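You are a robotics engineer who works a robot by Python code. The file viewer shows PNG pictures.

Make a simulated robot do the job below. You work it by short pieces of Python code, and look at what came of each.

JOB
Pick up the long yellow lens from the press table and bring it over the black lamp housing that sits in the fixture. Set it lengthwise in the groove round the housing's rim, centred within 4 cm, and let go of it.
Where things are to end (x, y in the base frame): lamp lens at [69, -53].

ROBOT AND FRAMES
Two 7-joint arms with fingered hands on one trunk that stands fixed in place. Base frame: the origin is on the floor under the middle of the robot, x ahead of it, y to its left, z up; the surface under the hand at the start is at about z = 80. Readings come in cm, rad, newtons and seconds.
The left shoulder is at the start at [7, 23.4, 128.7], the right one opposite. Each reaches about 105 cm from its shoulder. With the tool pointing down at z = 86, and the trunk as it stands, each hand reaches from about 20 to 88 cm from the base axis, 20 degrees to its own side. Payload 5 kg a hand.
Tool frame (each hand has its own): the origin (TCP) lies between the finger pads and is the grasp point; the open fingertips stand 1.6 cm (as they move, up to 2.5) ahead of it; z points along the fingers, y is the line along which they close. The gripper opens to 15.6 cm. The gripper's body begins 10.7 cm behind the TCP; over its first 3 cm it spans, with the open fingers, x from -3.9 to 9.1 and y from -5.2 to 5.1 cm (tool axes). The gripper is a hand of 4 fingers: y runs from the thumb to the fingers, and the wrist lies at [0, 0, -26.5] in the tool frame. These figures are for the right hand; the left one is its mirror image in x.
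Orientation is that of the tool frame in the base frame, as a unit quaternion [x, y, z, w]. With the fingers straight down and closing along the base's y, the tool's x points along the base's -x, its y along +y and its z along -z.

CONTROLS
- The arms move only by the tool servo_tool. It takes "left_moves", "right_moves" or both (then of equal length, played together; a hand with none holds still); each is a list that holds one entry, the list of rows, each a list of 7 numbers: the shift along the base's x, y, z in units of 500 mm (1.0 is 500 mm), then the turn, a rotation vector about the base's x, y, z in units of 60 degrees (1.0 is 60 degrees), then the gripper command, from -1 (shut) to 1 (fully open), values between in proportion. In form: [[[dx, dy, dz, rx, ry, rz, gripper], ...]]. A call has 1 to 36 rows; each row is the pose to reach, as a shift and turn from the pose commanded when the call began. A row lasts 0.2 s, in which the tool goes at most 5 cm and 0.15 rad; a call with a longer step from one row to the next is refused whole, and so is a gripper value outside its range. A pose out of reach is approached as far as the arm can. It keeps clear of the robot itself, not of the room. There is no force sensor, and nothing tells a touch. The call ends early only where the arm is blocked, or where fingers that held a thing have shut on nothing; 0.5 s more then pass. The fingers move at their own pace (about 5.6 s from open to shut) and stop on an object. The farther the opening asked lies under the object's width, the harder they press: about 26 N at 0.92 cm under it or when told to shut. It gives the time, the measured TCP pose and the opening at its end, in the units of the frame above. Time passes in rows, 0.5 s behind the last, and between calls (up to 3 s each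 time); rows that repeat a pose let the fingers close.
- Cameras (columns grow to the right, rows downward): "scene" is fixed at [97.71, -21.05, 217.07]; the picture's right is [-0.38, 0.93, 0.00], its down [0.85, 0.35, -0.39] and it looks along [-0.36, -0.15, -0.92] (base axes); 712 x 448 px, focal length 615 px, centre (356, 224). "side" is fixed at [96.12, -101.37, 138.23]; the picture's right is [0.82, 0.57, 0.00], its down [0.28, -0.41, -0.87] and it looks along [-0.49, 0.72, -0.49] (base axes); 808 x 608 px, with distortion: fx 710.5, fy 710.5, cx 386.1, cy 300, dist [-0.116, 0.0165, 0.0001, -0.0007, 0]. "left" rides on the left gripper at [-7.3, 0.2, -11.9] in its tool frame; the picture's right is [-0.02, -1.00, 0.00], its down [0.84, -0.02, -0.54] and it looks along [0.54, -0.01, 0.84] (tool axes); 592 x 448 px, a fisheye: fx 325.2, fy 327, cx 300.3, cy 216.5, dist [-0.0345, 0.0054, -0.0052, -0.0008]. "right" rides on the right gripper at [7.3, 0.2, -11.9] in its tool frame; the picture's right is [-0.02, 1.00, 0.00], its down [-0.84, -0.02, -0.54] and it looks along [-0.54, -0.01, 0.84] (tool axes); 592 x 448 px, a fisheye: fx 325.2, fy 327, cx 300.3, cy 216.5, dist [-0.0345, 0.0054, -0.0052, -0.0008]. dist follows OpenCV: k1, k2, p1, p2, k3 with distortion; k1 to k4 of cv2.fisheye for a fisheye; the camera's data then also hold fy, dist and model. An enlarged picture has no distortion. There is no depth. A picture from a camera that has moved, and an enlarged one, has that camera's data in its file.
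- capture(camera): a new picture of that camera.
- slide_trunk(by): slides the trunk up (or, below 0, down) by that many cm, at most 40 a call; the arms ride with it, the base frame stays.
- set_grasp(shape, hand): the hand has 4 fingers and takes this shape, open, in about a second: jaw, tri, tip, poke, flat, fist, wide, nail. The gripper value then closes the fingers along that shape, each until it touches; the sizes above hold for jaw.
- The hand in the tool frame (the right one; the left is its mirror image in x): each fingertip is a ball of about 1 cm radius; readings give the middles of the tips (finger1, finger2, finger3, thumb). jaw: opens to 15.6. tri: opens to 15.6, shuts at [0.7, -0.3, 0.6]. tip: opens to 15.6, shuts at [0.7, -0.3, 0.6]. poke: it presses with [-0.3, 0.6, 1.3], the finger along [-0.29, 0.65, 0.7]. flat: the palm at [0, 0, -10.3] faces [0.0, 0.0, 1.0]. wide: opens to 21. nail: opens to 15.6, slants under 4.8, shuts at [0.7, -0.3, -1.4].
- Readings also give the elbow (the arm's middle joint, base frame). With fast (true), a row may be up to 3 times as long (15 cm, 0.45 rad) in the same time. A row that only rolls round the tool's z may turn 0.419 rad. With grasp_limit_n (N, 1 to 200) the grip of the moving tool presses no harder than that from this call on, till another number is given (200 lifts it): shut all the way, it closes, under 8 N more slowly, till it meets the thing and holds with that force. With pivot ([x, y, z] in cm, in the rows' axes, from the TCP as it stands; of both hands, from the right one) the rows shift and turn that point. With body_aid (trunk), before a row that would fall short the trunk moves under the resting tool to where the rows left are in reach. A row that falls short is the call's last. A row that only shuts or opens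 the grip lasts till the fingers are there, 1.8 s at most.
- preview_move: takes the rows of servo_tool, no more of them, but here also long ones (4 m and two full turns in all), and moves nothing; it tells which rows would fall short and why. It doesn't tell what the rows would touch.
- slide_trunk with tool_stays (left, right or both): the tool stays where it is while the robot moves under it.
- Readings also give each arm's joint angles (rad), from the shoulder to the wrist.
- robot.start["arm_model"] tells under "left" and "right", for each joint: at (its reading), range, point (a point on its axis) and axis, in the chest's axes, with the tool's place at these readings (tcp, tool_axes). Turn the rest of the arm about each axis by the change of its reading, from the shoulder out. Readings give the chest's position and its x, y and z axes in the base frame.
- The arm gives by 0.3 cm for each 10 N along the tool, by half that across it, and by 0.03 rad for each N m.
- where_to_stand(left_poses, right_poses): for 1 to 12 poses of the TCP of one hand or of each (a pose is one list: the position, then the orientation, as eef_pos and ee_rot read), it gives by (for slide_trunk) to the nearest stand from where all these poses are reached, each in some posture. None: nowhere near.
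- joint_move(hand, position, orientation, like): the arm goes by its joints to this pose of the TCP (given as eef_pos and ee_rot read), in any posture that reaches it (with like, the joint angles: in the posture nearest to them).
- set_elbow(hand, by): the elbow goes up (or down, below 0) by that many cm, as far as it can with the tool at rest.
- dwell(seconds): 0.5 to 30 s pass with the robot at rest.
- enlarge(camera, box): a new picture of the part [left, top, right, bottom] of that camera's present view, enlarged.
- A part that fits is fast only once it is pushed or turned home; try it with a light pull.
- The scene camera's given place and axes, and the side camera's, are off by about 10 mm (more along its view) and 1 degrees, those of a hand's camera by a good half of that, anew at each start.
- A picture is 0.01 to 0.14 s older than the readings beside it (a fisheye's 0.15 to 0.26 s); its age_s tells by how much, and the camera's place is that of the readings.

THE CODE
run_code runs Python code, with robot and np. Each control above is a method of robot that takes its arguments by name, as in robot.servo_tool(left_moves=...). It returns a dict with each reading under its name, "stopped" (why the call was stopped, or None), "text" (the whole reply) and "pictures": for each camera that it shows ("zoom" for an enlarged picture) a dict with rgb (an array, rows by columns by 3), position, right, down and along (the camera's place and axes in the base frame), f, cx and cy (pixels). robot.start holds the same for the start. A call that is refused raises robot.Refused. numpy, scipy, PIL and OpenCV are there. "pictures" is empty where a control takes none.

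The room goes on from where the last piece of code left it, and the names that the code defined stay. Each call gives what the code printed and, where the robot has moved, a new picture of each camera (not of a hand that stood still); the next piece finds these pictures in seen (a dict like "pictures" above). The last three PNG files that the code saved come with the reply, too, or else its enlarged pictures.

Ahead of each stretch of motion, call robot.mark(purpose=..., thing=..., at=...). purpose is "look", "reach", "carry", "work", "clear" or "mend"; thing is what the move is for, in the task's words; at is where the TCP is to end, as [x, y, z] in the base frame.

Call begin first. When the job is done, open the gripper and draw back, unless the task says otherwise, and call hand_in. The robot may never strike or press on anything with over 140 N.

Request:
begin()

```text
The code runs in /workdir/runs/start0.
time_s: 0.0
left_eef_pos: [61.4, -5.43, 122.94]
left_ee_rot: [0.0, 1.0, 0.001, 0.0]
left_width: 15.58
left_shape: jaw
left_fingertips: [[-2.26, 8.73, 0.58], [2.16, 8.81, 0.6], [2.19, -8.81, 0.62], [-2.23, -8.78, 0.65]]
left_joint angles: [1.854, 0.272, -1.492, 1.18, -1.372, 1.813, -0.628]
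left_elbow: [40.44, 29.56, 138.07]
right_eef_pos: [48.84, -53.18, 116.89]
right_ee_rot: [0.0, 1.0, 0.0, 0.0]
right_width: 15.61
right_shape: jaw
right_fingertips: [[2.23, 8.73, 0.58], [-2.23, 8.76, 0.55], [-2.23, -8.7, 0.63], [2.25, -8.66, 0.58]]
right_joint angles: [1.428, -0.34, 1.103, 1.993, 1.524, 2.007, -0.059]
right_elbow: [40.95, -14.47, 125.42]
trunk travel left (down, up): [-67.3, 26.7]
chest position: [0.01, -0.11, 128.55]
chest axes: [[1.0, 0.0002, -0.0002], [-0.0002, 1.0, 0.0001], [0.0002, -0.0001, 1.0]]
at 0 s; pictures: scene, right, left, side
```

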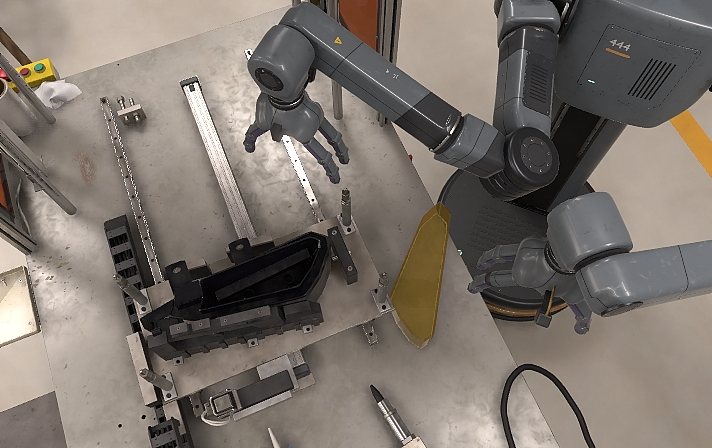

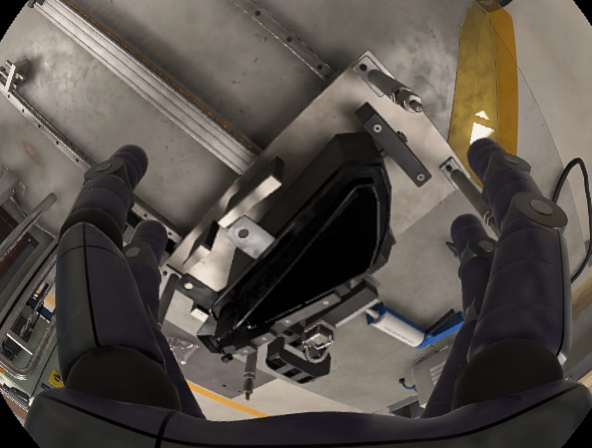

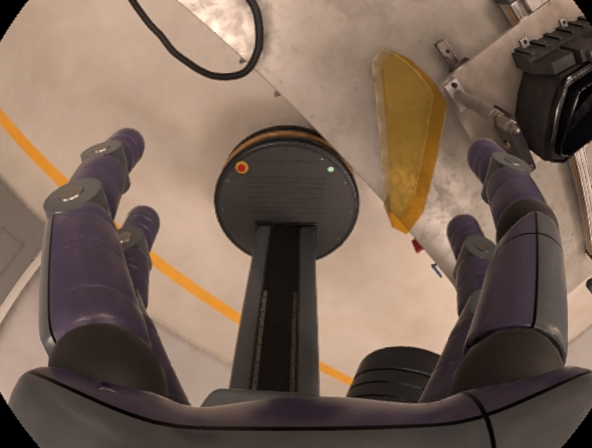

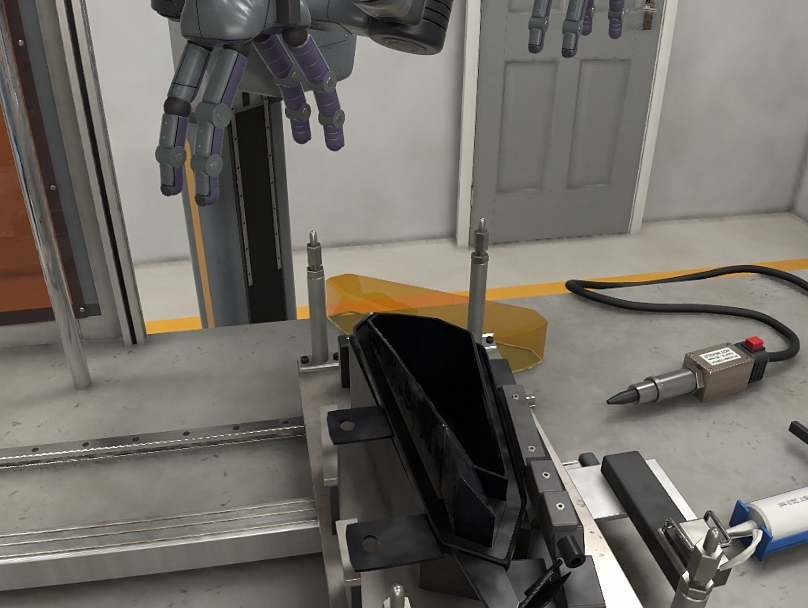

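```python
from PIL import Image
import cv2
print(robot.start.keys())
for k,v in robot.start['pictures'].items():
    print(k,{a:b for a,b in v.items() if a!='rgb'})
print(robot.start['arm_model'])
Z={}
def zoom(name,cam,box):
    r=robot.enlarge(camera=cam,box=box)
    p=r['pictures']['zoom']; Z[name]=p
    Image.fromarray(p['rgb']).save(name+'.png')
    print(name,p['rgb'].shape,{a:b for a,b in p.items() if a!='rgb'})
    return p
zoom('sc_lens','scene',[340,190,510,360])
zoom('sc_hous','scene',[120,190,370,380])
zoom('sd_lens','side',[310,230,570,400])
```

```text
dict_keys(['stopped', 'text', 'time_s', 'left_eef_pos', 'left_ee_rot', 'left_width', 'left_shape', 'left_fingertips', 'left_joint angles', 'left_elbow', 'right_eef_pos', 'right_ee_rot', 'right_width', 'right_shape', 'right_fingertips', 'right_joint angles', 'right_elbow', 'trunk travel left (down, up)', 'chest position', 'chest axes', 'pictures', 'arm_model'])
scene {'position': array([ 97.71, -21.05, 217.07]), 'right': array([-0.379 ,  0.9254,  0.    ]), 'down': array([ 0.8537,  0.3496, -0.386 ]), 'along': array([-0.3572, -0.1463, -0.9225]), 'f': 615.4, 'cx': 356.0, 'cy': 224.0, 'age_s': 0.03}
right {'position': array([ 41.46, -52.82, 128.57]), 'right': array([2.270e-02, 9.997e-01, 1.000e-04]), 'down': array([ 0.8384, -0.0191,  0.5449]), 'along': array([ 0.5447, -0.0123, -0.8385]), 'f': 325.2, 'cx': 300.3, 'cy': 216.5, 'fy': 327.0, 'dist': array([-0.0345,  0.0054, -0.0052, -0.0008]), 'model': 'fisheye', 'age_s': 0.217}
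left {'position': array([ 68.63,  -5.26, 134.89]), 'right': array([ 2.450e-02, -9.997e-01, -4.000e-04]), 'down': array([-0.8387, -0.0207,  0.5442]), 'along': array([-0.5441, -0.013 , -0.8389]), 'f': 325.2, 'cx': 300.3, 'cy': 216.5, 'fy': 327.0, 'dist': array([-0.0345,  0.0054, -0.0052, -0.0008]), 'model': 'fisheye', 'age_s': 0.216}
side {'position': array([  96.12, -101.37,  138.23]), 'right': array([0.8227, 0.5685, 0.    ]), 'down': array([ 0.2808, -0.4064, -0.8694]), 'along': array([-0.4943,  0.7153, -0.494 ]), 'f': 710.5, 'cx': 386.1, 'cy': 300.0, 'fy': 710.5, 'dist': array([-1.16e-01,  1.65e-02,  1.00e-04, -7.00e-04,  0.00e+00]), 'model': 'radial', 'age_s': 0.028}
{'left': {'at': [1.85354, 0.27227, -1.49295, 1.17967, -1.37253, 1.81375, -0.62832], 'range': [[-1.15192, 2.96706], [-0.40143, 2.56563], [-2.56563, 2.56563], [0.03491, 2.51327], [-2.86234, 2.86234], [-2.00713, 2.00713], [-3.00197, 3.00197]], 'point': [[6.98, 15.71, 0.01], [6.98, 23.37, 0.01], [16.73, 26.21, 2.84], [40.25, 29.67, 9.95], [50.48, 21.07, 13.83], [61.38, -5.48, 20.75], [61.39, -5.48, 15.25]], 'axis': [[0.0, -1.0, 0.0001], [-0.2792, 0.0001, 0.9602], [-0.9248, -0.269, -0.2689], [0.2985, -0.075, -0.9515], [-0.5705, 0.7852, -0.2409], [0.8089, 0.5879, 0.0004], [-0.0005, 0.0, 1.0]], 'slides': [False, False, False, False, False, False, False], 'tcp': [61.4, -5.48, -5.71], 'tool_axes': [[-1.0, -0.0001, -0.0005], [-0.0001, 1.0, 0.0], [0.0005, 0.0, -1.0]]}, 'right': {'at': [1.4282, -0.34016, 1.10375, 1.99229, 1.52367, 2.00765, -0.06021], 'range': [[-1.15192, 2.96706], [-0.40143, 2.56563], [-2.56563, 2.56563], [0.03491, 2.51327], [-2.86234, 2.86234], [-2.00713, 2.00713], [-3.00197, 3.00197]], 'point': [[6.98, -15.69, 0.01], [6.98, -23.35, 0.01], [16.81, -19.83, -1.4], [40.94, -14.39, -3.37], [43.49, -26.75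, 2.49], [48.69, -53.15, 14.65], [48.69, -53.15, 9.15]], 'axis': [[0.0, -1.0, 0.0001], [-0.142, -0.0001, -0.9899], [0.9332, 0.3336, -0.1339], [0.0219, -0.4245, -0.9052], [-0.0545, -0.9045, 0.4229], [0.9982, -0.06, 0.0002], [0.0003, 0.0002, -1.0]], 'slides': [False, False, False, False, False, False, False], 'tcp': [48.7, -53.15, -11.82], 'tool_axes': [[-1.0, -0.0001, -0.0003], [-0.0001, 1.0, 0.0002], [0.0003, 0.0002, -1.0]]}}
sc_lens (448, 712, 3) {'position': array([ 97.71, -21.05, 217.07]), 'right': array([-0.379 ,  0.9254,  0.    ]), 'down': array([ 0.8537,  0.3496, -0.386 ]), 'along': array([-0.3572, -0.1463, -0.9225]), 'f': 1621.9, 'cx': 174.2, 'cy': 89.6, 'age_s': 0.03}
sc_hous (448, 712, 3) {'position': array([ 97.71, -21.05, 217.07]), 'right': array([-0.379 ,  0.9254,  0.    ]), 'down': array([ 0.8537,  0.3496, -0.386 ]), 'along': array([-0.3572, -0.1463, -0.9225]), 'f': 1451.1, 'cx': 617.7, 'cy': 80.2, 'age_s': 0.03}
sd_lens (609, 808, 3) {'position': array([  96.12, -101.37,  138.23]), 'right': array([0.8227, 0.5685, 0.    ]), 'down': array([ 0.2808, -0.4064, -0.8694]), 'along': array([-0.4943,  0.7153, -0.494 ]), 'f': 2189.0, 'cx': 235.2, 'cy': 257.7, 'age_s': 0.028}
at 0 s; pictures: sc_lens.png, sc_hous.png, sd_lens.png
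```

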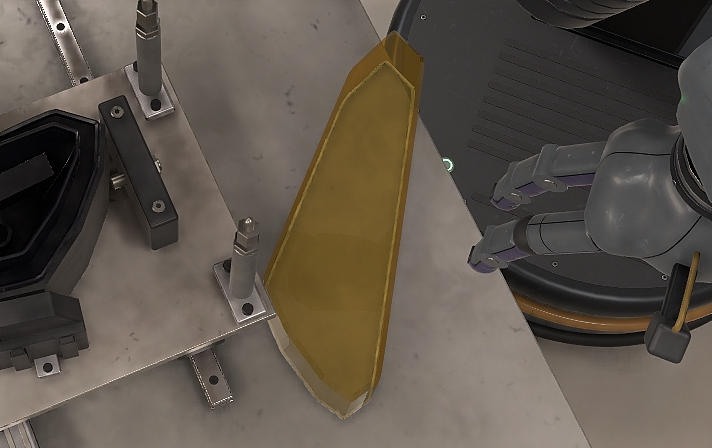

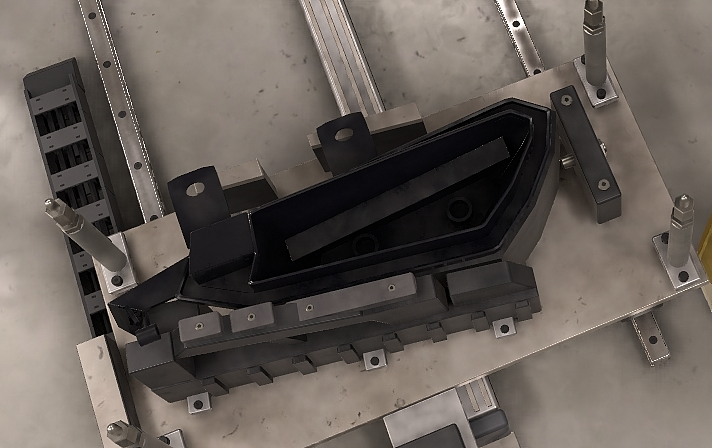

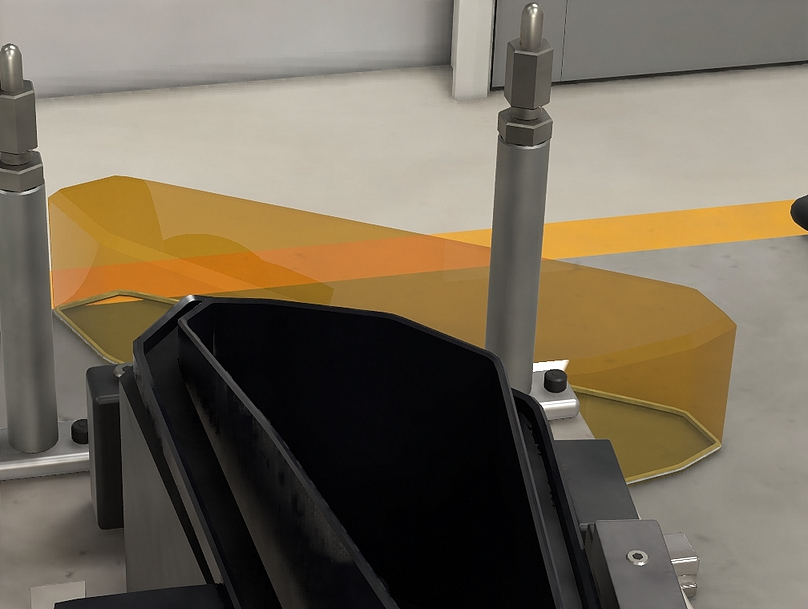

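```python
def bright(name,g=0.5):
    im=Z[name]['rgb'].astype(float)/255
    Image.fromarray((np.clip(im**g,0,1)*255).astype(np.uint8)).save(name+'.png')
zoom('sd_hous','side',[270,280,640,600]); bright('sd_hous')
zoom('r_hous','right',[170,100,450,380]); bright('r_hous')
zoom('l_lens','left',[320,30,520,250])
```

```text
sd_hous (609, 808, 3) {'position': array([  96.12, -101.37,  138.23]), 'right': array([0.8227, 0.5685, 0.    ]), 'down': array([ 0.2808, -0.4064, -0.8694]), 'along': array([-0.4943,  0.7153, -0.494 ]), 'f': 1304.4, 'cx': 270.8, 'cy': 37.3, 'age_s': 0.028}
r_hous (592, 592, 3) {'position': array([ 41.46, -52.82, 128.57]), 'right': array([2.270e-02, 9.997e-01, 1.000e-04]), 'down': array([ 0.8384, -0.0191,  0.5449]), 'along': array([ 0.5447, -0.0123, -0.8385]), 'f': 571.9, 'cx': 271.6, 'cy': 239.0, 'age_s': 0.217}
l_lens (592, 592, 3) {'position': array([ 68.63,  -5.26, 134.89]), 'right': array([ 2.450e-02, -9.997e-01, -4.000e-04]), 'down': array([-0.8387, -0.0207,  0.5442]), 'along': array([-0.5441, -0.013 , -0.8389]), 'f': 620.6, 'cx': -27.9, 'cy': 514.4, 'age_s': 0.216}
at 0 s; pictures: sd_hous.png, r_hous.png, l_lens.png
```

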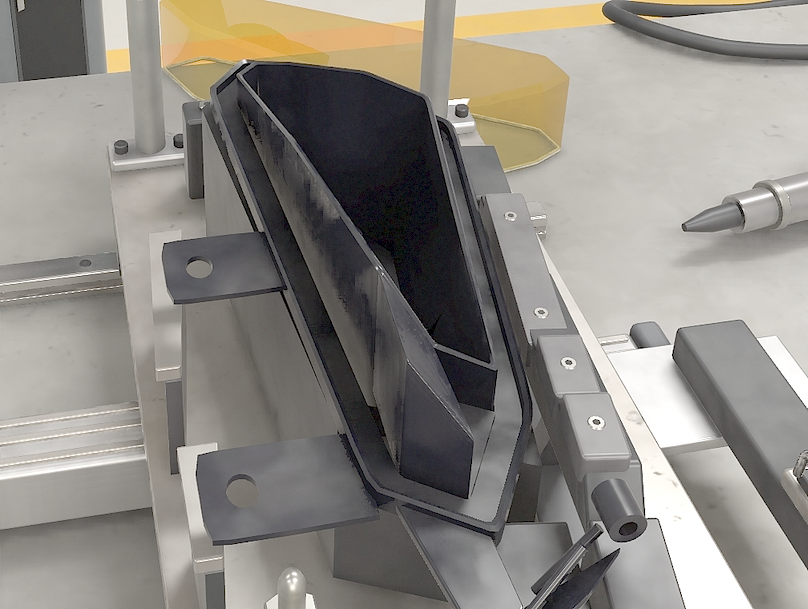

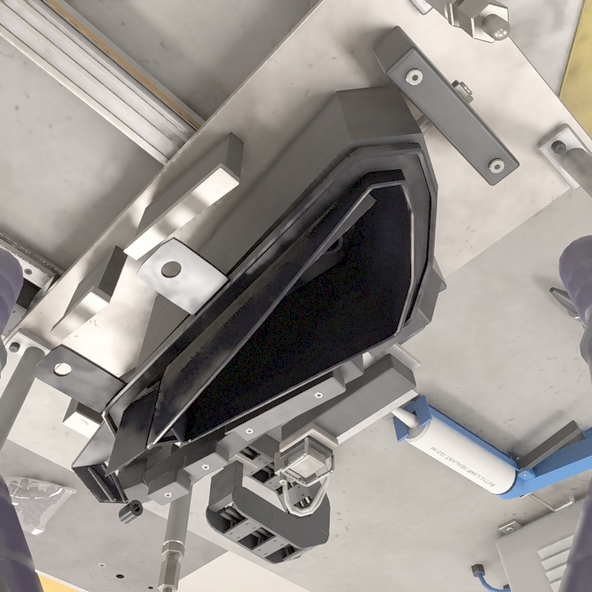

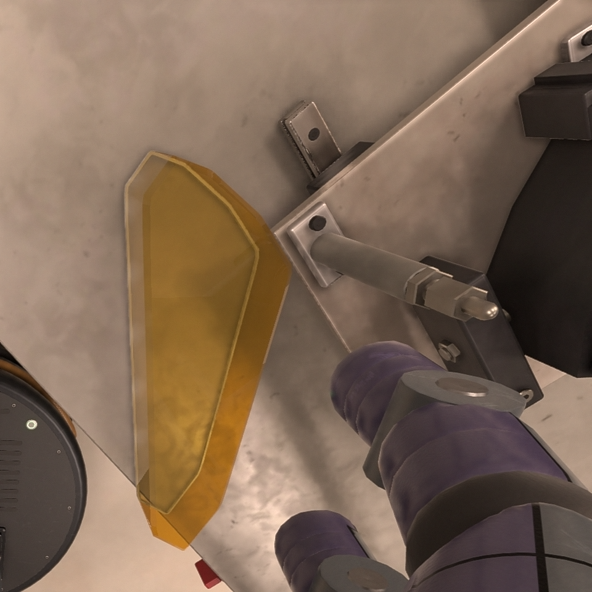

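```python
def ray(p,u,v):
    f=p['f']; fy=p.get('fy',f)
    if 'dist' in p:
        K=np.array([[f,0,p['cx']],[0,fy,p['cy']],[0,0,1.]])
        pt=np.array([[[u,v]]],float)
        if p['model']=='fisheye': x,y=cv2.fisheye.undistortPoints(pt,K,np.array(p['dist']))[0,0]
        else: x,y=cv2.undistortPoints(pt,K,np.array(p['dist']))[0,0]
    else:
        x=(u-p['cx'])/f; y=(v-p['cy'])/fy
    d=x*p['right']+y*p['down']+p['along']
    return np.array(p['position']),d/np.linalg.norm(d)
def atz(p,u,v,z):
    o,d=ray(p,u,v); return o+d*(z-o[2])/d[2]
def tri(*obs):
    A=np.zeros((3,3));b=np.zeros(3);R=[]
    for p,u,v in obs:
        o,d=ray(p,u,v);M=np.eye(3)-np.outer(d,d);A+=M;b+=M@o;R.append((o,M))
    X=np.linalg.solve(A,b)
    return X,[round(float(np.linalg.norm(M@(X-o))),2) for o,M in R]
def proj(p,X):
    X=np.atleast_2d(X)-p['position']
    c=np.stack([X@p['right'],X@p['down'],X@p['along']],1)
    f=p['f']; fy=p.get('fy',f)
    K=np.array([[f,0,p['cx']],[0,fy,p['cy']],[0,0,1.]])
    if 'dist' in p:
        if p['model']=='fisheye': return cv2.fisheye.projectPoints(c[None],np.zeros(3),np.zeros(3),K,np.array(p['dist']))[0][0]
        return cv2.projectPoints(c,np.zeros(3),np.zeros(3),K,np.array(p['dist']))[0][:,0]
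    return np.stack([f*c[:,0]/c[:,2]+p['cx'],fy*c[:,1]/c[:,2]+p['cy']],1)
np.set_printoptions(precision=2,suppress=True)
zoom('sc_l1','scene',[375,190,495,270])
zoom('sc_l2','scene',[355,275,475,355])
zoom('r_lens','right',[420,0,560,190])
print(tri((Z['sc_lens'],248,221),(Z['sd_lens'],532,8),(Z['l_lens'],492,311)))
print(tri((Z['sc_lens'],247,308),(Z['sd_lens'],555,375),(Z['l_lens'],317,223)))
print(tri((Z['sc_lens'],386,63),(Z['sd_lens'],57,310),(Z['l_lens'],166,513)))
print(tri((Z['sc_lens'],345,415),(Z['sd_lens'],720,445),(Z['l_lens'],152,153)))
```

```text
sc_l1 (448, 712, 3) {'position': array([ 97.71, -21.05, 217.07]), 'right': array([-0.38,  0.93,  0.  ]), 'down': array([ 0.85,  0.35, -0.39]), 'along': array([-0.36, -0.15, -0.92]), 'f': 3446.4, 'cx': -86.4, 'cy': 190.4, 'age_s': 0.03}
sc_l2 (448, 712, 3) {'position': array([ 97.71, -21.05, 217.07]), 'right': array([-0.38,  0.93,  0.  ]), 'down': array([ 0.85,  0.35, -0.39]), 'along': array([-0.36, -0.15, -0.92]), 'f': 3446.4, 'cx': 25.6, 'cy': -285.6, 'age_s': 0.03}
r_lens (592, 592, 3) {'position': array([ 41.46, -52.82, 128.57]), 'right': array([0.02, 1.  , 0.  ]), 'down': array([ 0.84, -0.02,  0.54]), 'along': array([ 0.54, -0.01, -0.84]), 'f': 528.4, 'cx': -191.1, 'cy': 636.9, 'age_s': 0.217}
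(array([ 61.32, -30.18, 104.7 ]), [0.45, 0.37, 0.09])
(array([ 62.93, -28.99,  87.92]), [0.5, 0.25, 0.27])
(array([ 33.81, -26.31,  79.74]), [0.95, 0.65, 0.33])
(array([ 66.55, -18.61,  80.01]), [0.52, 0.1, 0.49])
at 0 s; pictures: sc_l1.png, sc_l2.png, r_lens.png
```

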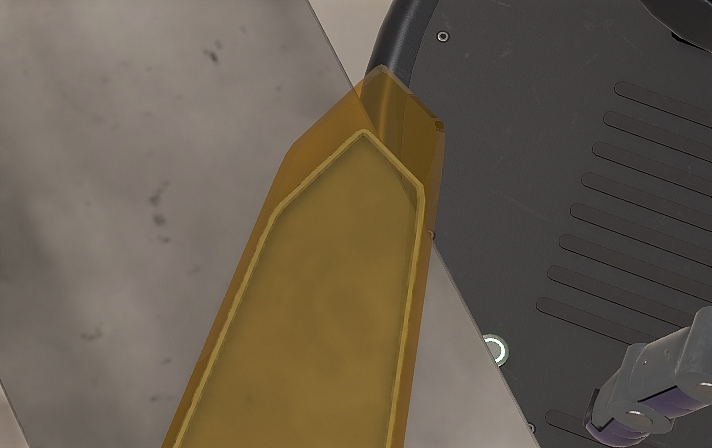

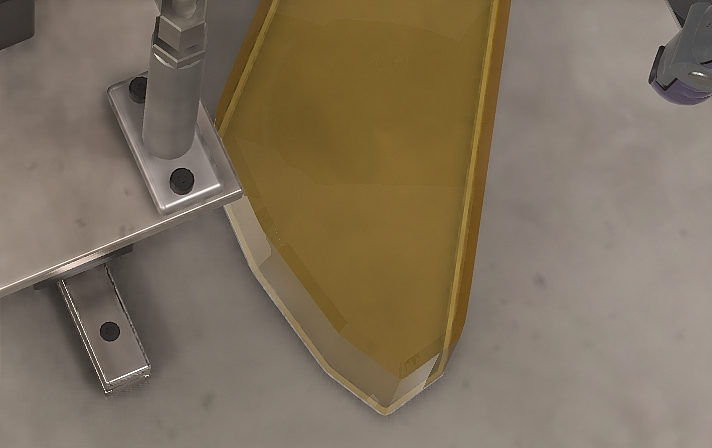

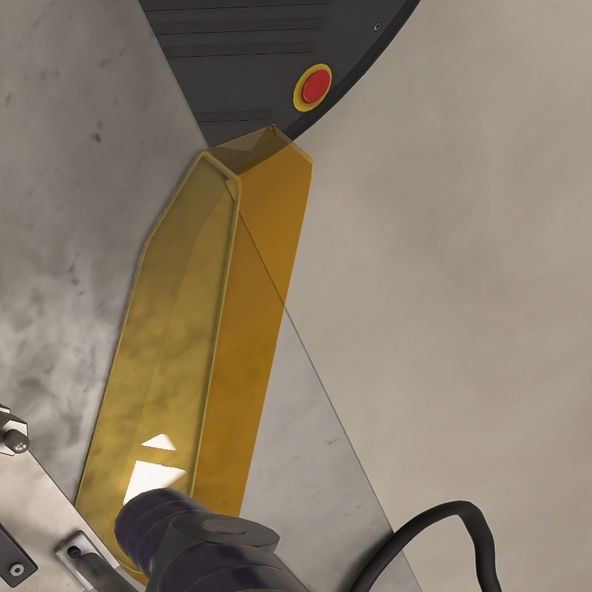

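```python
zoom('sc_h1','scene',[240,215,370,305]); bright('sc_h1',0.42)
zoom('sc_h2','scene',[135,255,265,345]); bright('sc_h2',0.42)
zoom('l_hous','left',[440,0,592,190]); bright('l_hous',0.42)
```

```text
sc_h1 (448, 712, 3) {'position': array([ 97.71, -21.05, 217.07]), 'right': array([-0.38,  0.93,  0.  ]), 'down': array([ 0.85,  0.35, -0.39]), 'along': array([-0.36, -0.15, -0.92]), 'f': 3063.5, 'cx': 609.9, 'cy': 44.8, 'age_s': 0.03}
sc_h2 (448, 712, 3) {'position': array([ 97.71, -21.05, 217.07]), 'right': array([-0.38,  0.93,  0.  ]), 'down': array([ 0.85,  0.35, -0.39]), 'along': array([-0.36, -0.15, -0.92]), 'f': 3063.5, 'cx': 1132.5, 'cy': -154.3, 'age_s': 0.03}
l_hous (592, 592, 3) {'position': array([ 68.63,  -5.26, 134.89]), 'right': array([ 0.02, -1.  , -0.  ]), 'down': array([-0.84, -0.02,  0.54]), 'along': array([-0.54, -0.01, -0.84]), 'f': 287.7, 'cx': -25.3, 'cy': 616.9, 'age_s': 0.216}
at 0 s; pictures: sc_h1.png, sc_h2.png, l_hous.png
```

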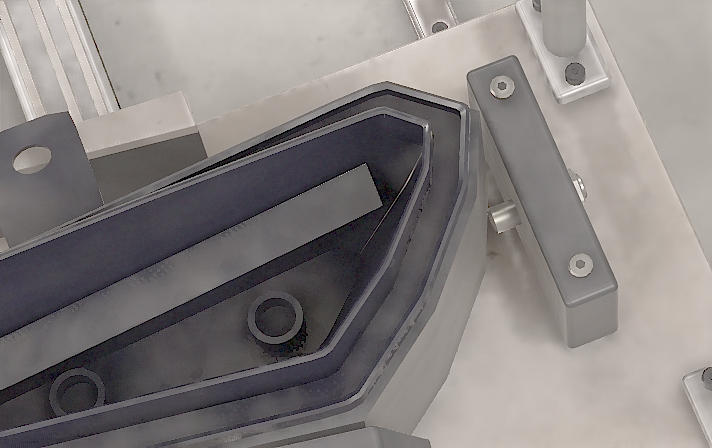

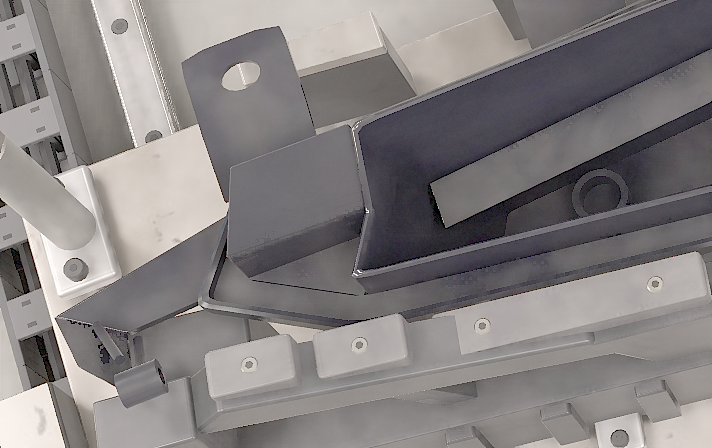

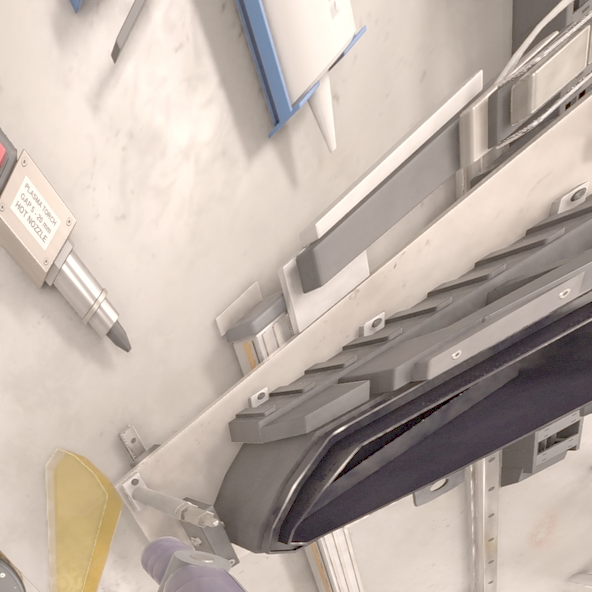

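```python
zoom('sd_h1','side',[325,295,545,460]); bright('sd_h1',0.42)
zoom('sd_h2','side',[365,435,585,600]); bright('sd_h2',0.42)
zoom('r_h1','right',[290,130,440,280]); bright('r_h1',0.42)
```

```text
sd_h1 (609, 808, 3) {'position': array([  96.12, -101.37,  138.23]), 'right': array([0.82, 0.57, 0.  ]), 'down': array([ 0.28, -0.41, -0.87]), 'along': array([-0.49,  0.72, -0.49]), 'f': 2580.6, 'cx': 223.3, 'cy': 19.6, 'age_s': 0.028}
sd_h2 (609, 808, 3) {'position': array([  96.12, -101.37,  138.23]), 'right': array([0.82, 0.57, 0.  ]), 'down': array([ 0.28, -0.41, -0.87]), 'along': array([-0.49,  0.72, -0.49]), 'f': 2489.3, 'cx': 81.7, 'cy': -475.2, 'age_s': 0.028}
r_h1 (592, 592, 3) {'position': array([ 41.46, -52.82, 128.57]), 'right': array([0.02, 1.  , 0.  ]), 'down': array([ 0.84, -0.02,  0.54]), 'along': array([ 0.54, -0.01, -0.84]), 'f': 1166.4, 'cx': 37.9, 'cy': 343.0, 'age_s': 0.217}
at 0 s; pictures: sd_h1.png, sd_h2.png, r_h1.png
```

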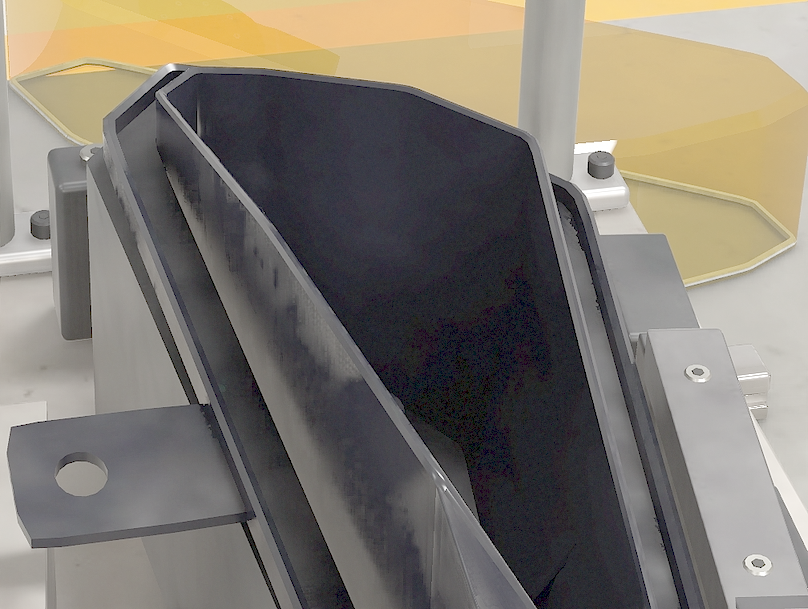

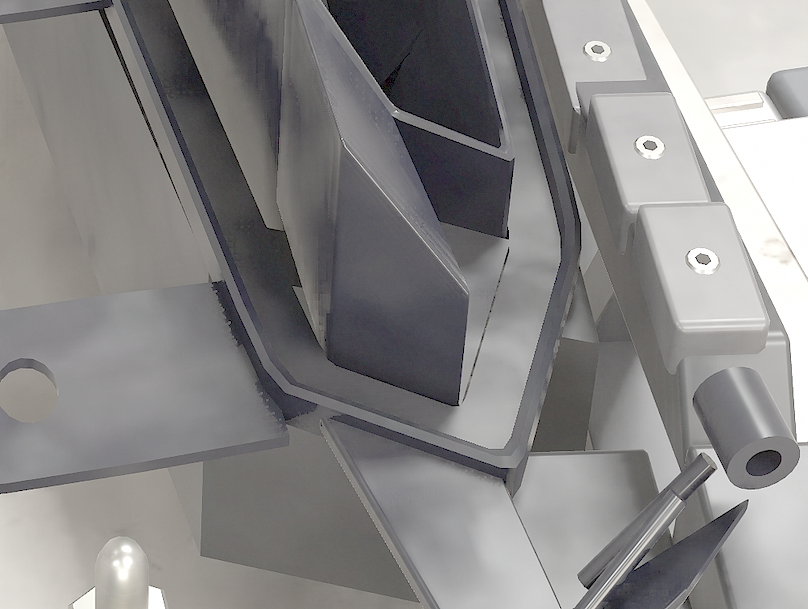

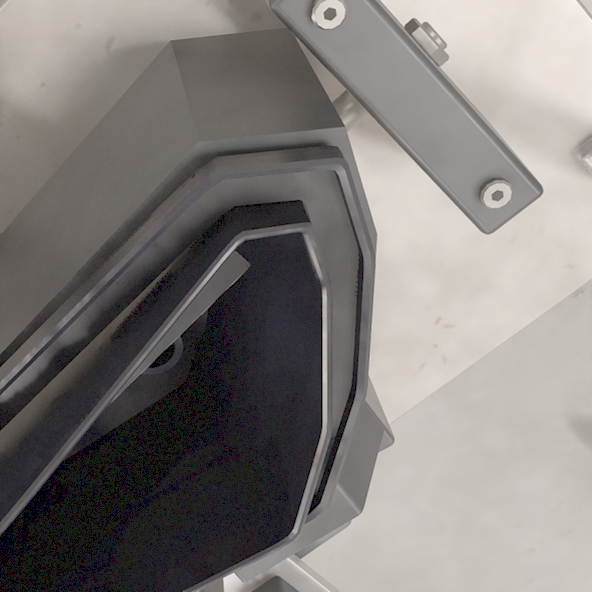

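```python
from scipy.optimize import least_squares
from scipy.spatial.transform import Rotation as Rot
OBS={
'cA':[('sc_h1',502,87),('r_h1',328,12)],
'cB':[('sc_h1',581,265),('r_h1',497,194)],
'S1':[('sc_h2',655,284),('sd_h1',697,373),('r_hous',318,394),('l_hous',457,355)],
'S2':[('sc_h2',482,326),('sd_h1',757,564),('r_hous',249,431),('l_hous',565,293)],
'S3':[('sc_h2',359,345),('sd_h2',649,146),('r_hous',206,466)],
'S4':[('sc_h2',249,364),('sd_h2',703,259),('r_hous',168,492)],
'T1':[('sc_h1',32,158),('sd_h1',81,474),('r_hous',171,269)],
'T2':[('sc_h2',241,74),('sd_h2',27,391),('r_hous',62,369)],
'P1':[('sc_lens',248,222),('sd_lens',532,12),('l_lens',488,309),('r_lens',20,445)],
'B1':[('sc_l2',182,179),('sd_h1',601,158),('l_lens',318,223),('r_hous',559,148)],
'B2':[('sc_h1',575,72),('sd_h1',41,216)],
'RH':[('sc_l2',109,331),('l_lens',314,134)],
'H0':[('sc_h1',387,86),('sd_h1',108,122),('r_h1',213,173)],
'H1':[('sc_h1',465,108),('sd_h1',170,67),('r_h1',340,165)],
'H6':[('sd_h2',513,460),('sc_h2',204,303)],
'I0':[('sc_h1',383,110),('sd_h1',159,95),('r_h1',240,236)],
'I1':[('sc_h1',427,125),('sd_h1',192,70),('r_h1',307,228)],
'I4':[('sc_h1',324,354),('sd_h1',531,137),('r_h1',296,538)],
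'I5':[('sc_h2',357,273),('sd_h2',508,155)],
'L6':[('sc_l1',365,131),('sd_h1',12,82),('l_lens',166,513),('r_lens',204,152)],
'L7':[('sc_l1',422,188),('sd_h1',85,62),('l_lens',138,486),('r_lens',239,181)],
'L5':[('sc_l1',275,213),('l_lens',201,470),('r_lens',147,243)],
'L1':[('sc_l2',386,413),('sd_h1',794,241),('l_lens',152,153)],
'L0':[('sc_l2',441,374),('sd_h1',755,204),('l_lens',127,187)],
}
CAM={'sc':0,'sd':1,'r':2,'l':3}
def corr(p,c):
    q=dict(p); R=Rot.from_rotvec(c[3:]).as_matrix()
    q['position']=np.array(p['position'])+c[:3]
    for k in('right','down','along'): q[k]=R@np.array(p[k])
    return q
names=list(OBS)
X0=np.array([tri(*[(Z[n],u,v) for n,u,v in OBS[k]])[0] for k in names])
sig=np.array([[.7,.7,.9,.012,.012,.012]]*2+[[.4,.4,.4,.007,.007,.007]]*2)
def res(x,show=False):
    C=x[:24].reshape(4,6);X=x[24:].reshape(-1,3);r=[(C/sig).ravel()]
    for k,P in zip(names,X):
        ee=[]
        for n,u,v in OBS[k]:
            e=proj(corr(Z[n],C[CAM[n.split('_')[0]]]),P)[0]-[u,v]; r.append(e/1.5); ee.append(round(float(np.linalg.norm(e)),1))
        if k[0]=='L': r.append([(P[2]-X[names.index('L1')][2])/0.1])
        if show: print(k,P,ee)
    return np.concatenate(r)
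s=least_squares(res,np.r_[np.zeros(24),X0.ravel()],loss='soft_l1',f_scale=2)
res(s.x,True);C=s.x[:24].reshape(4,6);print(C[:,:3],np.degrees(C[:,3:]))
PT=dict(zip(names,s.x[24:].reshape(-1,3)))
```

```text
cA [ 52.8  -44.93  92.27] [0.1, 0.1]
cB [ 59.16 -38.5   92.41] [0.5, 0.4]
S1 [ 76.12 -50.89  97.58] [0.2, 0.3, 1.0, 0.4]
S2 [ 80.27 -56.5   97.67] [0.5, 0.8, 1.9, 0.6]
S3 [ 82.99 -60.18  99.1 ] [0.5, 0.5, 1.2]
S4 [ 85.41 -63.44 100.04] [0.5, 0.3, 1.1]
T1 [ 64.81 -61.26  96.29] [0.6, 0.5, 0.7]
T2 [ 74.36 -71.02  96.36] [0.6, 0.3, 1.0]
P1 [ 61.35 -30.41 103.5 ] [0.6, 5.0, 0.4, 301.2]
B1 [ 62.92 -29.06  87.06] [0.5, 2.3, 0.9, 38.0]
B2 [ 48.96 -43.09  87.32] [1.6, 1.1]
RH [ 68.14 -29.89  80.79] [0.2, 0.3]
H0 [ 56.23 -48.71  96.66] [1.7, 2.3, 4.9]
H1 [ 55.97 -45.13  96.71] [1.5, 0.8, 0.6]
H6 [ 83.53 -67.45  96.95] [0.4, 0.8]
I0 [ 57.71 -48.09  97.83] [0.6, 0.4, 0.4]
I1 [ 57.55 -46.13  97.65] [0.2, 1.1, 1.3]
I4 [ 68.61 -45.68  99.04] [1.5, 2.6, 3.5]
I5 [ 80.45 -61.73  98.71] [1.1, 0.5]
L6 [ 33.64 -26.14  78.8 ] [0.6, 1.2, 2.5, 2.4]
L7 [ 35.27 -22.95  78.73] [0.5, 1.9, 10.6, 1.8]
L5 [ 38.81 -28.47  78.87] [1.0, 2.0, 2.3]
L1 [ 66.57 -18.5   78.81] [0.5, 0.1, 1.2]
L0 [ 64.22 -16.98  78.8 ] [0.4, 0.2, 1.0]
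[[ 0.75 -0.08  0.17]
 [-0.71  2.26 -0.82]
 [-0.22 -0.78  0.01]
 [ 0.21  0.2   0.11]] [[-0.13  0.37  0.01]
 [-0.84 -0.03 -0.16]
 [-0.3  -0.23  0.08]
 [ 0.57 -0.08 -0.01]]
at 0 s; pictures: none, as the robot has not moved
```

```python
OBS['P1']=OBS['P1'][:3];OBS['B1']=OBS['B1'][:3];OBS['L7']=[o for o in OBS['L7'] if o[0]!='l_lens']
s=least_squares(res,s.x,loss='soft_l1',f_scale=2)
res(s.x,True);C=s.x[:24].reshape(4,6);print(C[:,:3],np.degrees(C[:,3:]))
PT=dict(zip(names,s.x[24:].reshape(-1,3)))
def cz(n): return corr(Z[n],C[CAM[n.split('_')[0]]])
zl=PT['L1'][2]
print('lens')
for k,n,u,v in [('L0','l_lens',127,187),('L1','l_lens',152,153),('L2','l_lens',186,166),('L2','sc_l2',329,371),('L3','l_lens',229,204),('L3','sc_l2',254,269),('L4','l_lens',258,251),('L5','l_lens',201,470),('L6','l_lens',166,513),('L7','sc_l1',422,188)]:
    print(k,atz(cz(n),u,v,zl))
print('hous')
zh=PT['H1'][2]
for k,n,u,v in [('H0','sc_h1',387,86),('H1','sc_h1',465,108),('H2','sc_h1',465,200),('H2','r_h1',368,260),('H3','sc_h1',425,310),('H3','r_h1',360,400),('H4','sc_h1',362,400),('H4','r_h1',315,527),('H4','sd_h1',578,195),('H5','sd_h2',570,245),('H5','sc_h2',340,325),('H6','sd_h2',513,460),('H7','sd_h2',285,388),('H8','sd_h2',255,350)]:
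    print(k,atz(cz(n),u,v,zh))
print('top')
print(tri((cz('sc_l1'),382,65),(cz('r_lens'),274,124),(cz('l_lens'),184,549)))
print(tri((cz('sc_l1'),445,122),(cz('r_lens'),312,160),(cz('l_lens'),155,537),(cz('sd_lens'),116,176)))
print(tri((cz('sc_l2'),400,378),(cz('sd_lens'),736,322)))
print(tri((cz('sc_l2'),465,325),(cz('sd_lens'),697,289)))
print('housing block',tri((cz('sc_h2'),231,168),(cz('sd_h2'),343,142)),tri((cz('sc_h2'),355,125),(cz('sd_h1'),443,483)),tri((cz('sc_h2'),228,258),(cz('sd_h2'),468,293)),tri((cz('sc_h2'),250,279),(cz('sd_h2'),459,404)),tri((cz('sc_h2'),364,294),(cz('sd_h2'),507,238)))
```

```text
cA [ 52.74 -44.93  92.29] [0.3, 0.2]
cB [ 59.11 -38.51  92.35] [0.3, 0.2]
S1 [ 76.12 -50.89  97.48] [0.4, 0.3, 0.4, 0.9]
S2 [ 80.3  -56.55  97.5 ] [0.7, 0.5, 0.8, 0.3]
S3 [ 83.03 -60.24  98.88] [0.4, 0.3, 0.6]
S4 [ 85.47 -63.54  99.78] [0.5, 0.4, 1.5]
T1 [ 64.77 -61.35  96.13] [0.7, 0.4, 0.3]
T2 [ 74.37 -71.2   96.11] [0.4, 0.2, 0.4]
P1 [ 61.36 -30.23 103.82] [1.2, 0.4, 1.0]
B1 [ 62.97 -28.97  87.35] [1.1, 0.6, 1.2]
B2 [ 48.95 -43.1   87.45] [1.7, 1.1]
RH [ 68.15 -29.84  80.93] [0.1, 0.2]
H0 [ 56.16 -48.72  96.65] [1.6, 2.0, 4.0]
H1 [ 55.9  -45.13  96.74] [1.1, 0.6, 0.5]
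H6 [ 83.58 -67.59  96.69] [0.4, 0.9]
I0 [ 57.64 -48.09  97.82] [0.2, 0.1, 0.1]
I1 [ 57.48 -46.13  97.66] [0.3, 1.2, 1.1]
I4 [ 68.56 -45.66  98.99] [1.8, 1.4, 1.4]
I5 [ 80.48 -61.81  98.5 ] [1.1, 0.6]
L6 [ 33.74 -26.18  79.19] [0.5, 0.3, 1.6, 0.8]
L7 [ 35.36 -23.03  79.17] [1.0, 0.9, 1.1]
L5 [ 38.88 -28.51  79.19] [0.9, 1.0, 1.7]
L1 [ 66.63 -18.44  79.19] [0.6, 0.8, 1.4]
L0 [ 64.29 -16.92  79.21] [0.1, 0.8, 1.4]
[[ 0.56  0.52  0.58]
 [-0.57  1.48 -1.17]
 [-0.09 -0.57 -0.01]
 [ 0.09 -0.03  0.09]] [[-0.31  0.27  0.19]
 [-0.24  0.03 -0.22]
 [-0.49  0.07 -0.18]
 [ 0.75 -0.19  0.04]]
lens
L0 [ 64.2  -16.99  79.19]
L1 [ 66.58 -18.55  79.19]
L2 [ 65.77 -21.36  79.19]
L2 [ 65.89 -21.14  79.19]
L3 [ 63.2  -25.37  79.19]
L3 [ 63.13 -25.44  79.19]
L4 [ 59.76 -28.65  79.19]
L5 [ 38.96 -28.57  79.19]
L6 [ 33.68 -26.03  79.19]
L7 [ 35.36 -22.99  79.19]
hous
H0 [ 56.19 -48.63  96.74]
H1 [ 55.85 -45.15  96.74]
H2 [ 59.67 -43.49  96.74]
H2 [ 59.13 -43.89  96.74]
H3 [ 64.75 -43.08  96.74]
H3 [ 64.48 -43.47  96.74]
H4 [ 69.26 -43.91  96.74]
H4 [ 70.11 -44.39  96.74]
H4 [ 69.48 -44.43  96.74]
H5 [ 82.11 -61.79  96.74]
H5 [ 82.33 -62.05  96.74]
H6 [ 83.59 -67.63  96.74]
H7 [ 78.98 -68.62  96.74]
H8 [ 77.97 -68.12  96.74]
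top
(array([ 33.67, -26.2 ,  85.76]), [0.09, 0.06, 0.07])
(array([ 35.28, -23.01,  85.94]), [0.07, 0.21, 0.09, 0.13])
(array([ 66.69, -18.49,  85.93]), [0.01, 0.01])
(array([ 63.95, -16.85,  85.99]), [0.14, 0.14])
housing block (array([ 79.15, -67.08, 102.32]), [0.0, 0.0]) (array([ 75.8 , -63.34, 102.46]), [0.05, 0.05]) (array([ 81.92, -66.58,  99.36]), [0.06, 0.06]) (array([ 81.94, -66.55,  96.19]), [0.03, 0.03]) (array([ 80.74, -61.93,  96.26]), [0.02, 0.02])
at 0 s; pictures: none, as the robot has not moved
```

```python
LP=np.array([[64.25,-16.95],[66.6,-18.5],[65.85,-21.25],[63.15,-25.4],[59.76,-28.65],[38.9,-28.55],[33.72,-26.15],[35.36,-23.0]])
HP=np.array([[56.17,-48.68],[55.87,-45.14],[59.3,-43.7],[64.6,-43.3],[69.6,-44.2],[82.2,-61.9],[83.6,-67.6],[78.7,-68.7]])
a=LP;b=np.roll(LP,-1,0);cr=a[:,0]*b[:,1]-a[:,1]*b[:,0];A=cr.sum()/2;ct=((a+b)*cr[:,None]).sum(0)/(6*A)
ln=np.linalg.norm(b-a,axis=1);cw=((a+b)/2*ln[:,None]).sum(0)/ln.sum()
com=(ct*abs(A)+cw*ln.sum()*6.7)/(abs(A)+ln.sum()*6.7);print(ct,cw,com)
def rigid2(P,Q):
    p=P-P.mean(0);q=Q-Q.mean(0);th=np.arctan2((p[:,0]*q[:,1]-p[:,1]*q[:,0]).sum(),(p*q).sum())
    R=np.array([[np.cos(th),-np.sin(th)],[np.sin(th),np.cos(th)]]);return th,R,Q.mean(0)-R@P.mean(0)
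th,R2,t2=rigid2(LP,HP);print(np.degrees(th),R2@com+t2,R2@ct+t2,(LP@R2.T+t2-HP))
print('plate corner',tri((cz('sc_l2'),242,191),(cz('l_lens'),275,234)))
print('P2',tri((cz('sd_lens'),10,52),(cz('r_lens'),20,445),(cz('r_hous'),497,27)))
def yawR(deg): return Rot.from_euler('z',deg,degrees=True)*Rot.from_quat([0,1,0,0])
cmd={'p':np.array(robot.start['right_eef_pos'],float),'R':Rot.from_quat(robot.start['right_ee_rot'])}
def g_of(w): return float(np.clip(w/15.6*2-1,-1,1))
def rows(poses):
    return [[ [float(v) for v in np.r_[(np.array(p)-cmd['p'])/50,(R*cmd['R'].inv()).as_rotvec()/np.radians(60),g]] for p,R,g in poses]]
G=np.array([51.0,-24.2]);E=R2@G+t2;print(E)
pl=[([50.3,-33,111],yawR(4),.6),([*G,98],yawR(5.8),.55),([*G,84.5],yawR(5.8),.55),([50,-23.2,110],yawR(5.8),.1),([60,-39,111],yawR(70),.1),([*E,110],yawR(133.7),.1),([*E,101.4],yawR(133.7),.1),([*E,116],yawR(133.7),.5)]
print(robot.preview_move(right_moves=rows(pl))['text'])
```

```text
[ 51.54 -23.81] [ 50.83 -23.73] [ 51.07 -23.76]
126.54680350472522 [ 70.33 -54.7 ] [ 70.09 -54.29] [[ 0.85  0.52]
 [ 0.99 -0.21]
 [ 0.22 -0.61]
 [-0.14 -0.71]
 [-0.51 -0.6 ]
 [-0.77  0.28]
 [-1.01  0.39]
 [ 0.38  0.93]]
plate corner (array([ 62.04, -26.77,  85.83]), [0.04, 0.04])
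P2 (array([ 47.24, -44.29, 103.82]), [0.09, 0.06, 0.16])
[ 70.73 -54.49]
right hand would fall short: row 1, 2, 3, 4, 5, 6 (row 1: joint 2, 6 at its end (1 is at the shoulder); short by 18.6 cm and 0.052 rad; another posture of the arm reaches the last pose; with body_aid the robot looks for a place from which the rows are in reach)
right fingertips at the last pose, as now bent (base frame): [[65.8, -62.1, 115.4], [62.8, -58.9, 115.4], [75.4, -46.9, 115.4], [78.4, -50.0, 115.4]]
at 0 s; pictures: scene, side
```

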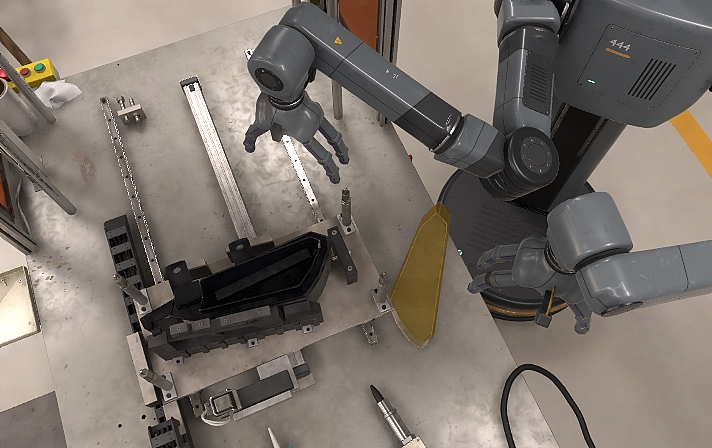

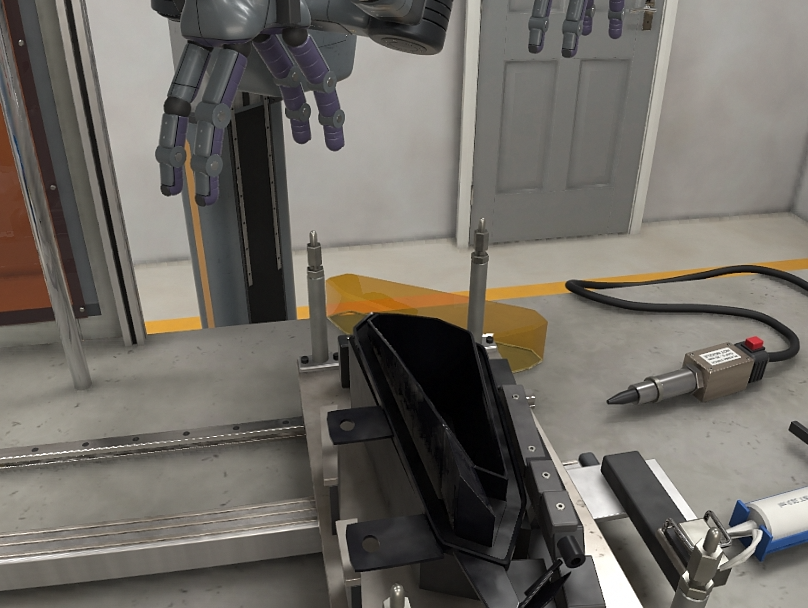

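```python
AM=robot.start['arm_model']
def fk(q,side='right',chest=np.array([0.01,-0.11,128.55])):
    m=AM[side];R=np.eye(3);t=np.zeros(3);pts=[]
    for i in range(7):
        p=np.array(m['point'][i]);ax=np.array(m['axis'][i]);ax=ax/np.linalg.norm(ax)
        pts.append(R@p+t+chest)
        Ri=Rot.from_rotvec(ax*(q[i]-m['at'][i])).as_matrix()
        t=R@(p-Ri@p)+t;R=R@Ri
    return R@np.array(m['tcp'])+t+chest,R@np.array(m['tool_axes']).T,np.array(pts)
rg=np.array(AM['right']['range']);q0=np.array(AM['right']['at'])
def ik(p,R,qi,chest=np.array([0.01,-0.11,128.55]),w=0.02):
    def f(q):
        P,M,_=fk(q,chest=chest);return np.r_[P-p,30*(Rot.from_matrix(M)*R.inv()).as_rotvec(),w*(q-qi)]
    s=least_squares(f,np.clip(qi,rg[:,0]+1e-3,rg[:,1]-1e-3),bounds=(rg[:,0],rg[:,1]))
    return s.x,np.linalg.norm(s.fun[:6])
print(fk(q0))
rng=np.random.default_rng(0)
for nm,p,R in [('start',cmd['p'],yawR(0)),('over',[*G,108],yawR(5.8)),('grasp',[*G,84.5],yawR(5.8)),('overE',[*E,110],yawR(132.3)),('E',[*E,101.4],yawR(132.3))]:
    S=[]
    for i in range(40):
        q,e=ik(np.array(p),R,rng.uniform(rg[:,0],rg[:,1]))
        if e<0.05:S.append(q)
    S.sort(key=lambda q:q[1]);print(nm)
    for q in S[::max(1,len(S)//9)]: print('  ',q,fk(q)[2][3],round(min((q-rg[:,0]).min(),(rg[:,1]-q).min()),2))
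```

```text
(array([ 48.71, -53.26, 116.73]), array([[-1., -0.,  0.],
       [-0.,  1.,  0.],
       [-0.,  0., -1.]]), array([[  6.99, -15.8 , 128.56],
       [  6.99, -23.46, 128.56],
       [ 16.82, -19.94, 127.15],
       [ 40.95, -14.5 , 125.18],
       [ 43.5 , -26.86, 131.04],
       [ 48.7 , -53.26, 143.2 ],
       [ 48.7 , -53.26, 137.7 ]]))
start
   [ 2.22 -0.4   1.79  1.96  1.    1.41  0.12] [ 34.16 -12.68 148.32] 0.0
   [ 2.22 -0.4   1.79  1.96  1.    1.41  0.12] [ 34.16 -12.68 148.32] 0.0
   [ 2.11 -0.4   1.83  1.67 -2.06 -1.5  -2.75] [ 36.28 -12.65 144.99] 0.0
   [ 1.43 -0.34  1.1   1.99  1.52  2.01 -0.06] [ 40.95 -14.44 125.34] 0.0
   [-0.07  1.44  0.49  1.99  1.62 -2.01 -1.18] [  9.66 -58.5  125.35] 0.0
   [ 0.15  1.45  0.28  1.65 -1.67  2.01  1.62] [ 10.61 -58.45 125.78] 0.0
   [-0.28  1.53  0.65  1.65 -1.59  1.94  1.62] [  9.61 -58.65 128.21] 0.07
   [-0.68  1.54  1.03  1.64 -1.57  1.92  1.62] [  9.38 -58.66 128.83] 0.09
   [ 2.33  1.6  -1.98  1.65 -1.57  1.92  1.62] [  9.33 -58.67 128.97] 0.09
   [ 0.6   1.66 -0.34  1.65 -1.47  1.83  1.62] [  8.3  -58.54 132.12] 0.17
   [ 0.27  1.97 -0.26  1.66 -1.18  1.57  1.55] [  6.52 -56.1  141.95] 0.43
over
   [ 0.81  1.03 -0.62  2.29  1.46 -2.01 -0.62] [ 23.18 -52.59 116.95] 0.0
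   [ 0.81  1.03 -0.62  2.29  1.46 -2.01 -0.62] [ 23.18 -52.59 116.95] 0.0
   [ 2.58  1.04 -2.47  2.28  1.94 -1.32 -0.7 ] [ 19.6  -52.66 143.83] 0.1
   [ 2.29  1.14 -2.25  1.95 -1.31  1.46  2.18] [ 21.28 -54.23 138.26] 0.32
   [ 1.25  1.17 -1.07  1.95 -1.62  1.8   2.21] [ 23.1  -54.63 124.81] 0.2
   [ 2.24  1.19 -2.1   2.28  1.81 -1.49 -0.65] [ 20.45 -54.96 137.02] 0.23
   [ 2.    1.19 -1.91  1.95 -1.41  1.57  2.2 ] [ 21.83 -54.99 134.1 ] 0.44
   [ 1.58  1.21 -1.44  1.95 -1.52  1.69  2.21] [ 22.51 -55.14 129.07] 0.31
   [ 1.62  1.21 -1.49  1.95 -1.51  1.68  2.21] [ 22.44 -55.16 129.59] 0.33
   [ 1.76  1.21 -1.65  1.95 -1.47  1.64  2.21] [ 22.22 -55.18 131.26] 0.37
   [-0.54  2.12  0.65  2.27  1.96 -1.31 -0.71] [ 19.53 -52.41 144.37] 0.24
   [-0.33  2.41  0.4   2.26  2.2  -1.07 -0.84] [ 18.52 -46.   153.13] 0.16
   [-0.31  2.54  0.13  2.   -0.76  1.    1.88] [ 19.03 -43.08 155.3 ] 0.03
   [-0.31  2.54  0.13  2.01 -0.75  1.    1.88] [ 19.02 -42.9  155.44] 0.02
   [-0.3   2.57  0.11  2.01 -0.72  0.98  1.86] [ 18.96 -42.29 155.9 ] 0.0
   [-0.3   2.57  0.11  2.01 -0.72  0.98  1.86] [ 18.96 -42.29 155.9 ] 0.0
grasp
   [ 0.08 -0.4   0.35  2.1   2.69  2.    0.93] [ 12.76 -10.77  96.15] 0.0
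   [ 0.08 -0.38  0.34  2.1   2.72  2.01  0.95] [ 12.63 -11.56  95.83] 0.0
   [ 0.08 -0.35  0.04  1.96 -0.39 -2.01 -1.85] [ 13.05 -11.62  95.88] 0.0
   [ 0.25  0.85 -0.59  2.15  0.86 -1.75 -0.85] [ 15.69 -48.68 105.47] 0.25
   [ 2.01  0.97 -2.51  2.19  1.44 -0.97 -0.53] [ 27.44 -51.42 135.28] 0.05
   [ 0.72  1.09 -0.98  1.87 -1.97  1.49  2.15] [ 20.57 -53.4  115.74] 0.52
   [ 1.72  1.11 -2.19  2.19  1.33 -1.14 -0.57] [ 25.03 -53.77 129.32] 0.33
   [ 1.45  1.13 -1.84  1.85 -1.73  1.23  2.22] [ 24.55 -53.93 125.64] 0.66
   [ 1.23  1.18 -1.67  2.18  1.22 -1.31 -0.62] [ 22.42 -54.66 122.78] 0.33
   [-0.9   2.57  0.21  1.88 -1.04  0.61  2.08] [ 32.29 -42.03 144.68] 0.0
overE
   [ 1.63 -0.09  1.45  0.83 -1.53 -1.7   1.66] [ 42.18 -23.61 131.09] 0.31
   [ 1.27  0.04  0.93  1.17  2.15  2.01 -1.72] [ 41.05 -27.37 120.23] 0.0
   [ 1.28  0.07  0.65  0.89 -0.67 -2.01  1.79] [ 41.13 -28.07 120.95] 0.0
   [ 2.27  0.28  2.57  1.06  0.29  1.22 -1.42] [ 34.18 -34.82 147.97] 0.0
   [ 1.15  0.78 -0.32  0.89 -2.47  2.01 -1.04] [ 31.68 -47.49 120.94] 0.0
   [ 2.16  0.86 -2.57  0.86 -0.95  1.45 -0.97] [ 28.72 -48.94 139.7 ] 0.0
   [ 1.37  0.94 -0.92  0.84 -2.    1.85 -0.93] [ 29.79 -50.27 126.07] 0.16
   [ 2.01  0.98 -2.07  1.2   1.84 -1.55  2.56] [ 27.44 -51.08 136.55] 0.45
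   [-1.15  2.19  0.98  0.84 -1.23  1.55 -0.92] [ 28.5  -50.39 136.13] 0.0
   [-0.95  2.31  0.47  0.87 -0.86  1.42 -0.98] [ 28.86 -48.36 140.68] 0.2
   [-0.82  2.57 -0.11  0.95 -0.31  1.27 -1.16] [ 30.69 -42.9  146.04] 0.0
E
   [ 1.35 -0.11  1.28  1.22  1.88  1.74 -1.8 ] [ 41.59 -22.9  121.69] 0.27
   [ 1.25 -0.06  1.13  1.21  2.04  1.82 -1.76] [ 40.85 -24.41 118.68] 0.18
   [ 1.17  0.03  0.75  0.92 -0.71 -1.88  1.78] [ 40.23 -26.75 117.2 ] 0.12
   [ 2.02  0.06  2.25  1.18  0.83  1.18 -1.67] [ 39.38 -28.05 141.79] 0.32
   [ 0.9   0.58 -0.19  1.14  0.56 -2.01  2.31] [ 32.27 -42.16 112.55] 0.0
   [ 1.01  0.81 -0.37  0.91 -2.37  1.86 -1.  ] [ 29.84 -48.15 117.91] 0.14
   [ 1.89  1.   -2.07  1.23  1.81 -1.41  2.57] [ 27.81 -51.47 133.74] 0.44
   [-0.95  2.4   0.42  1.18  2.3  -1.19  2.43] [ 30.54 -46.2  141.72] 0.17
   [-0.92  2.52  0.25  1.15  2.51 -1.13  2.34] [ 32.03 -43.3  143.54] 0.05
   [-0.94  2.57 -0.13  0.99 -0.24  1.12 -1.18] [ 32.49 -42.94 143.23] 0.0
at 0 s; pictures: none, as the robot has not moved
```

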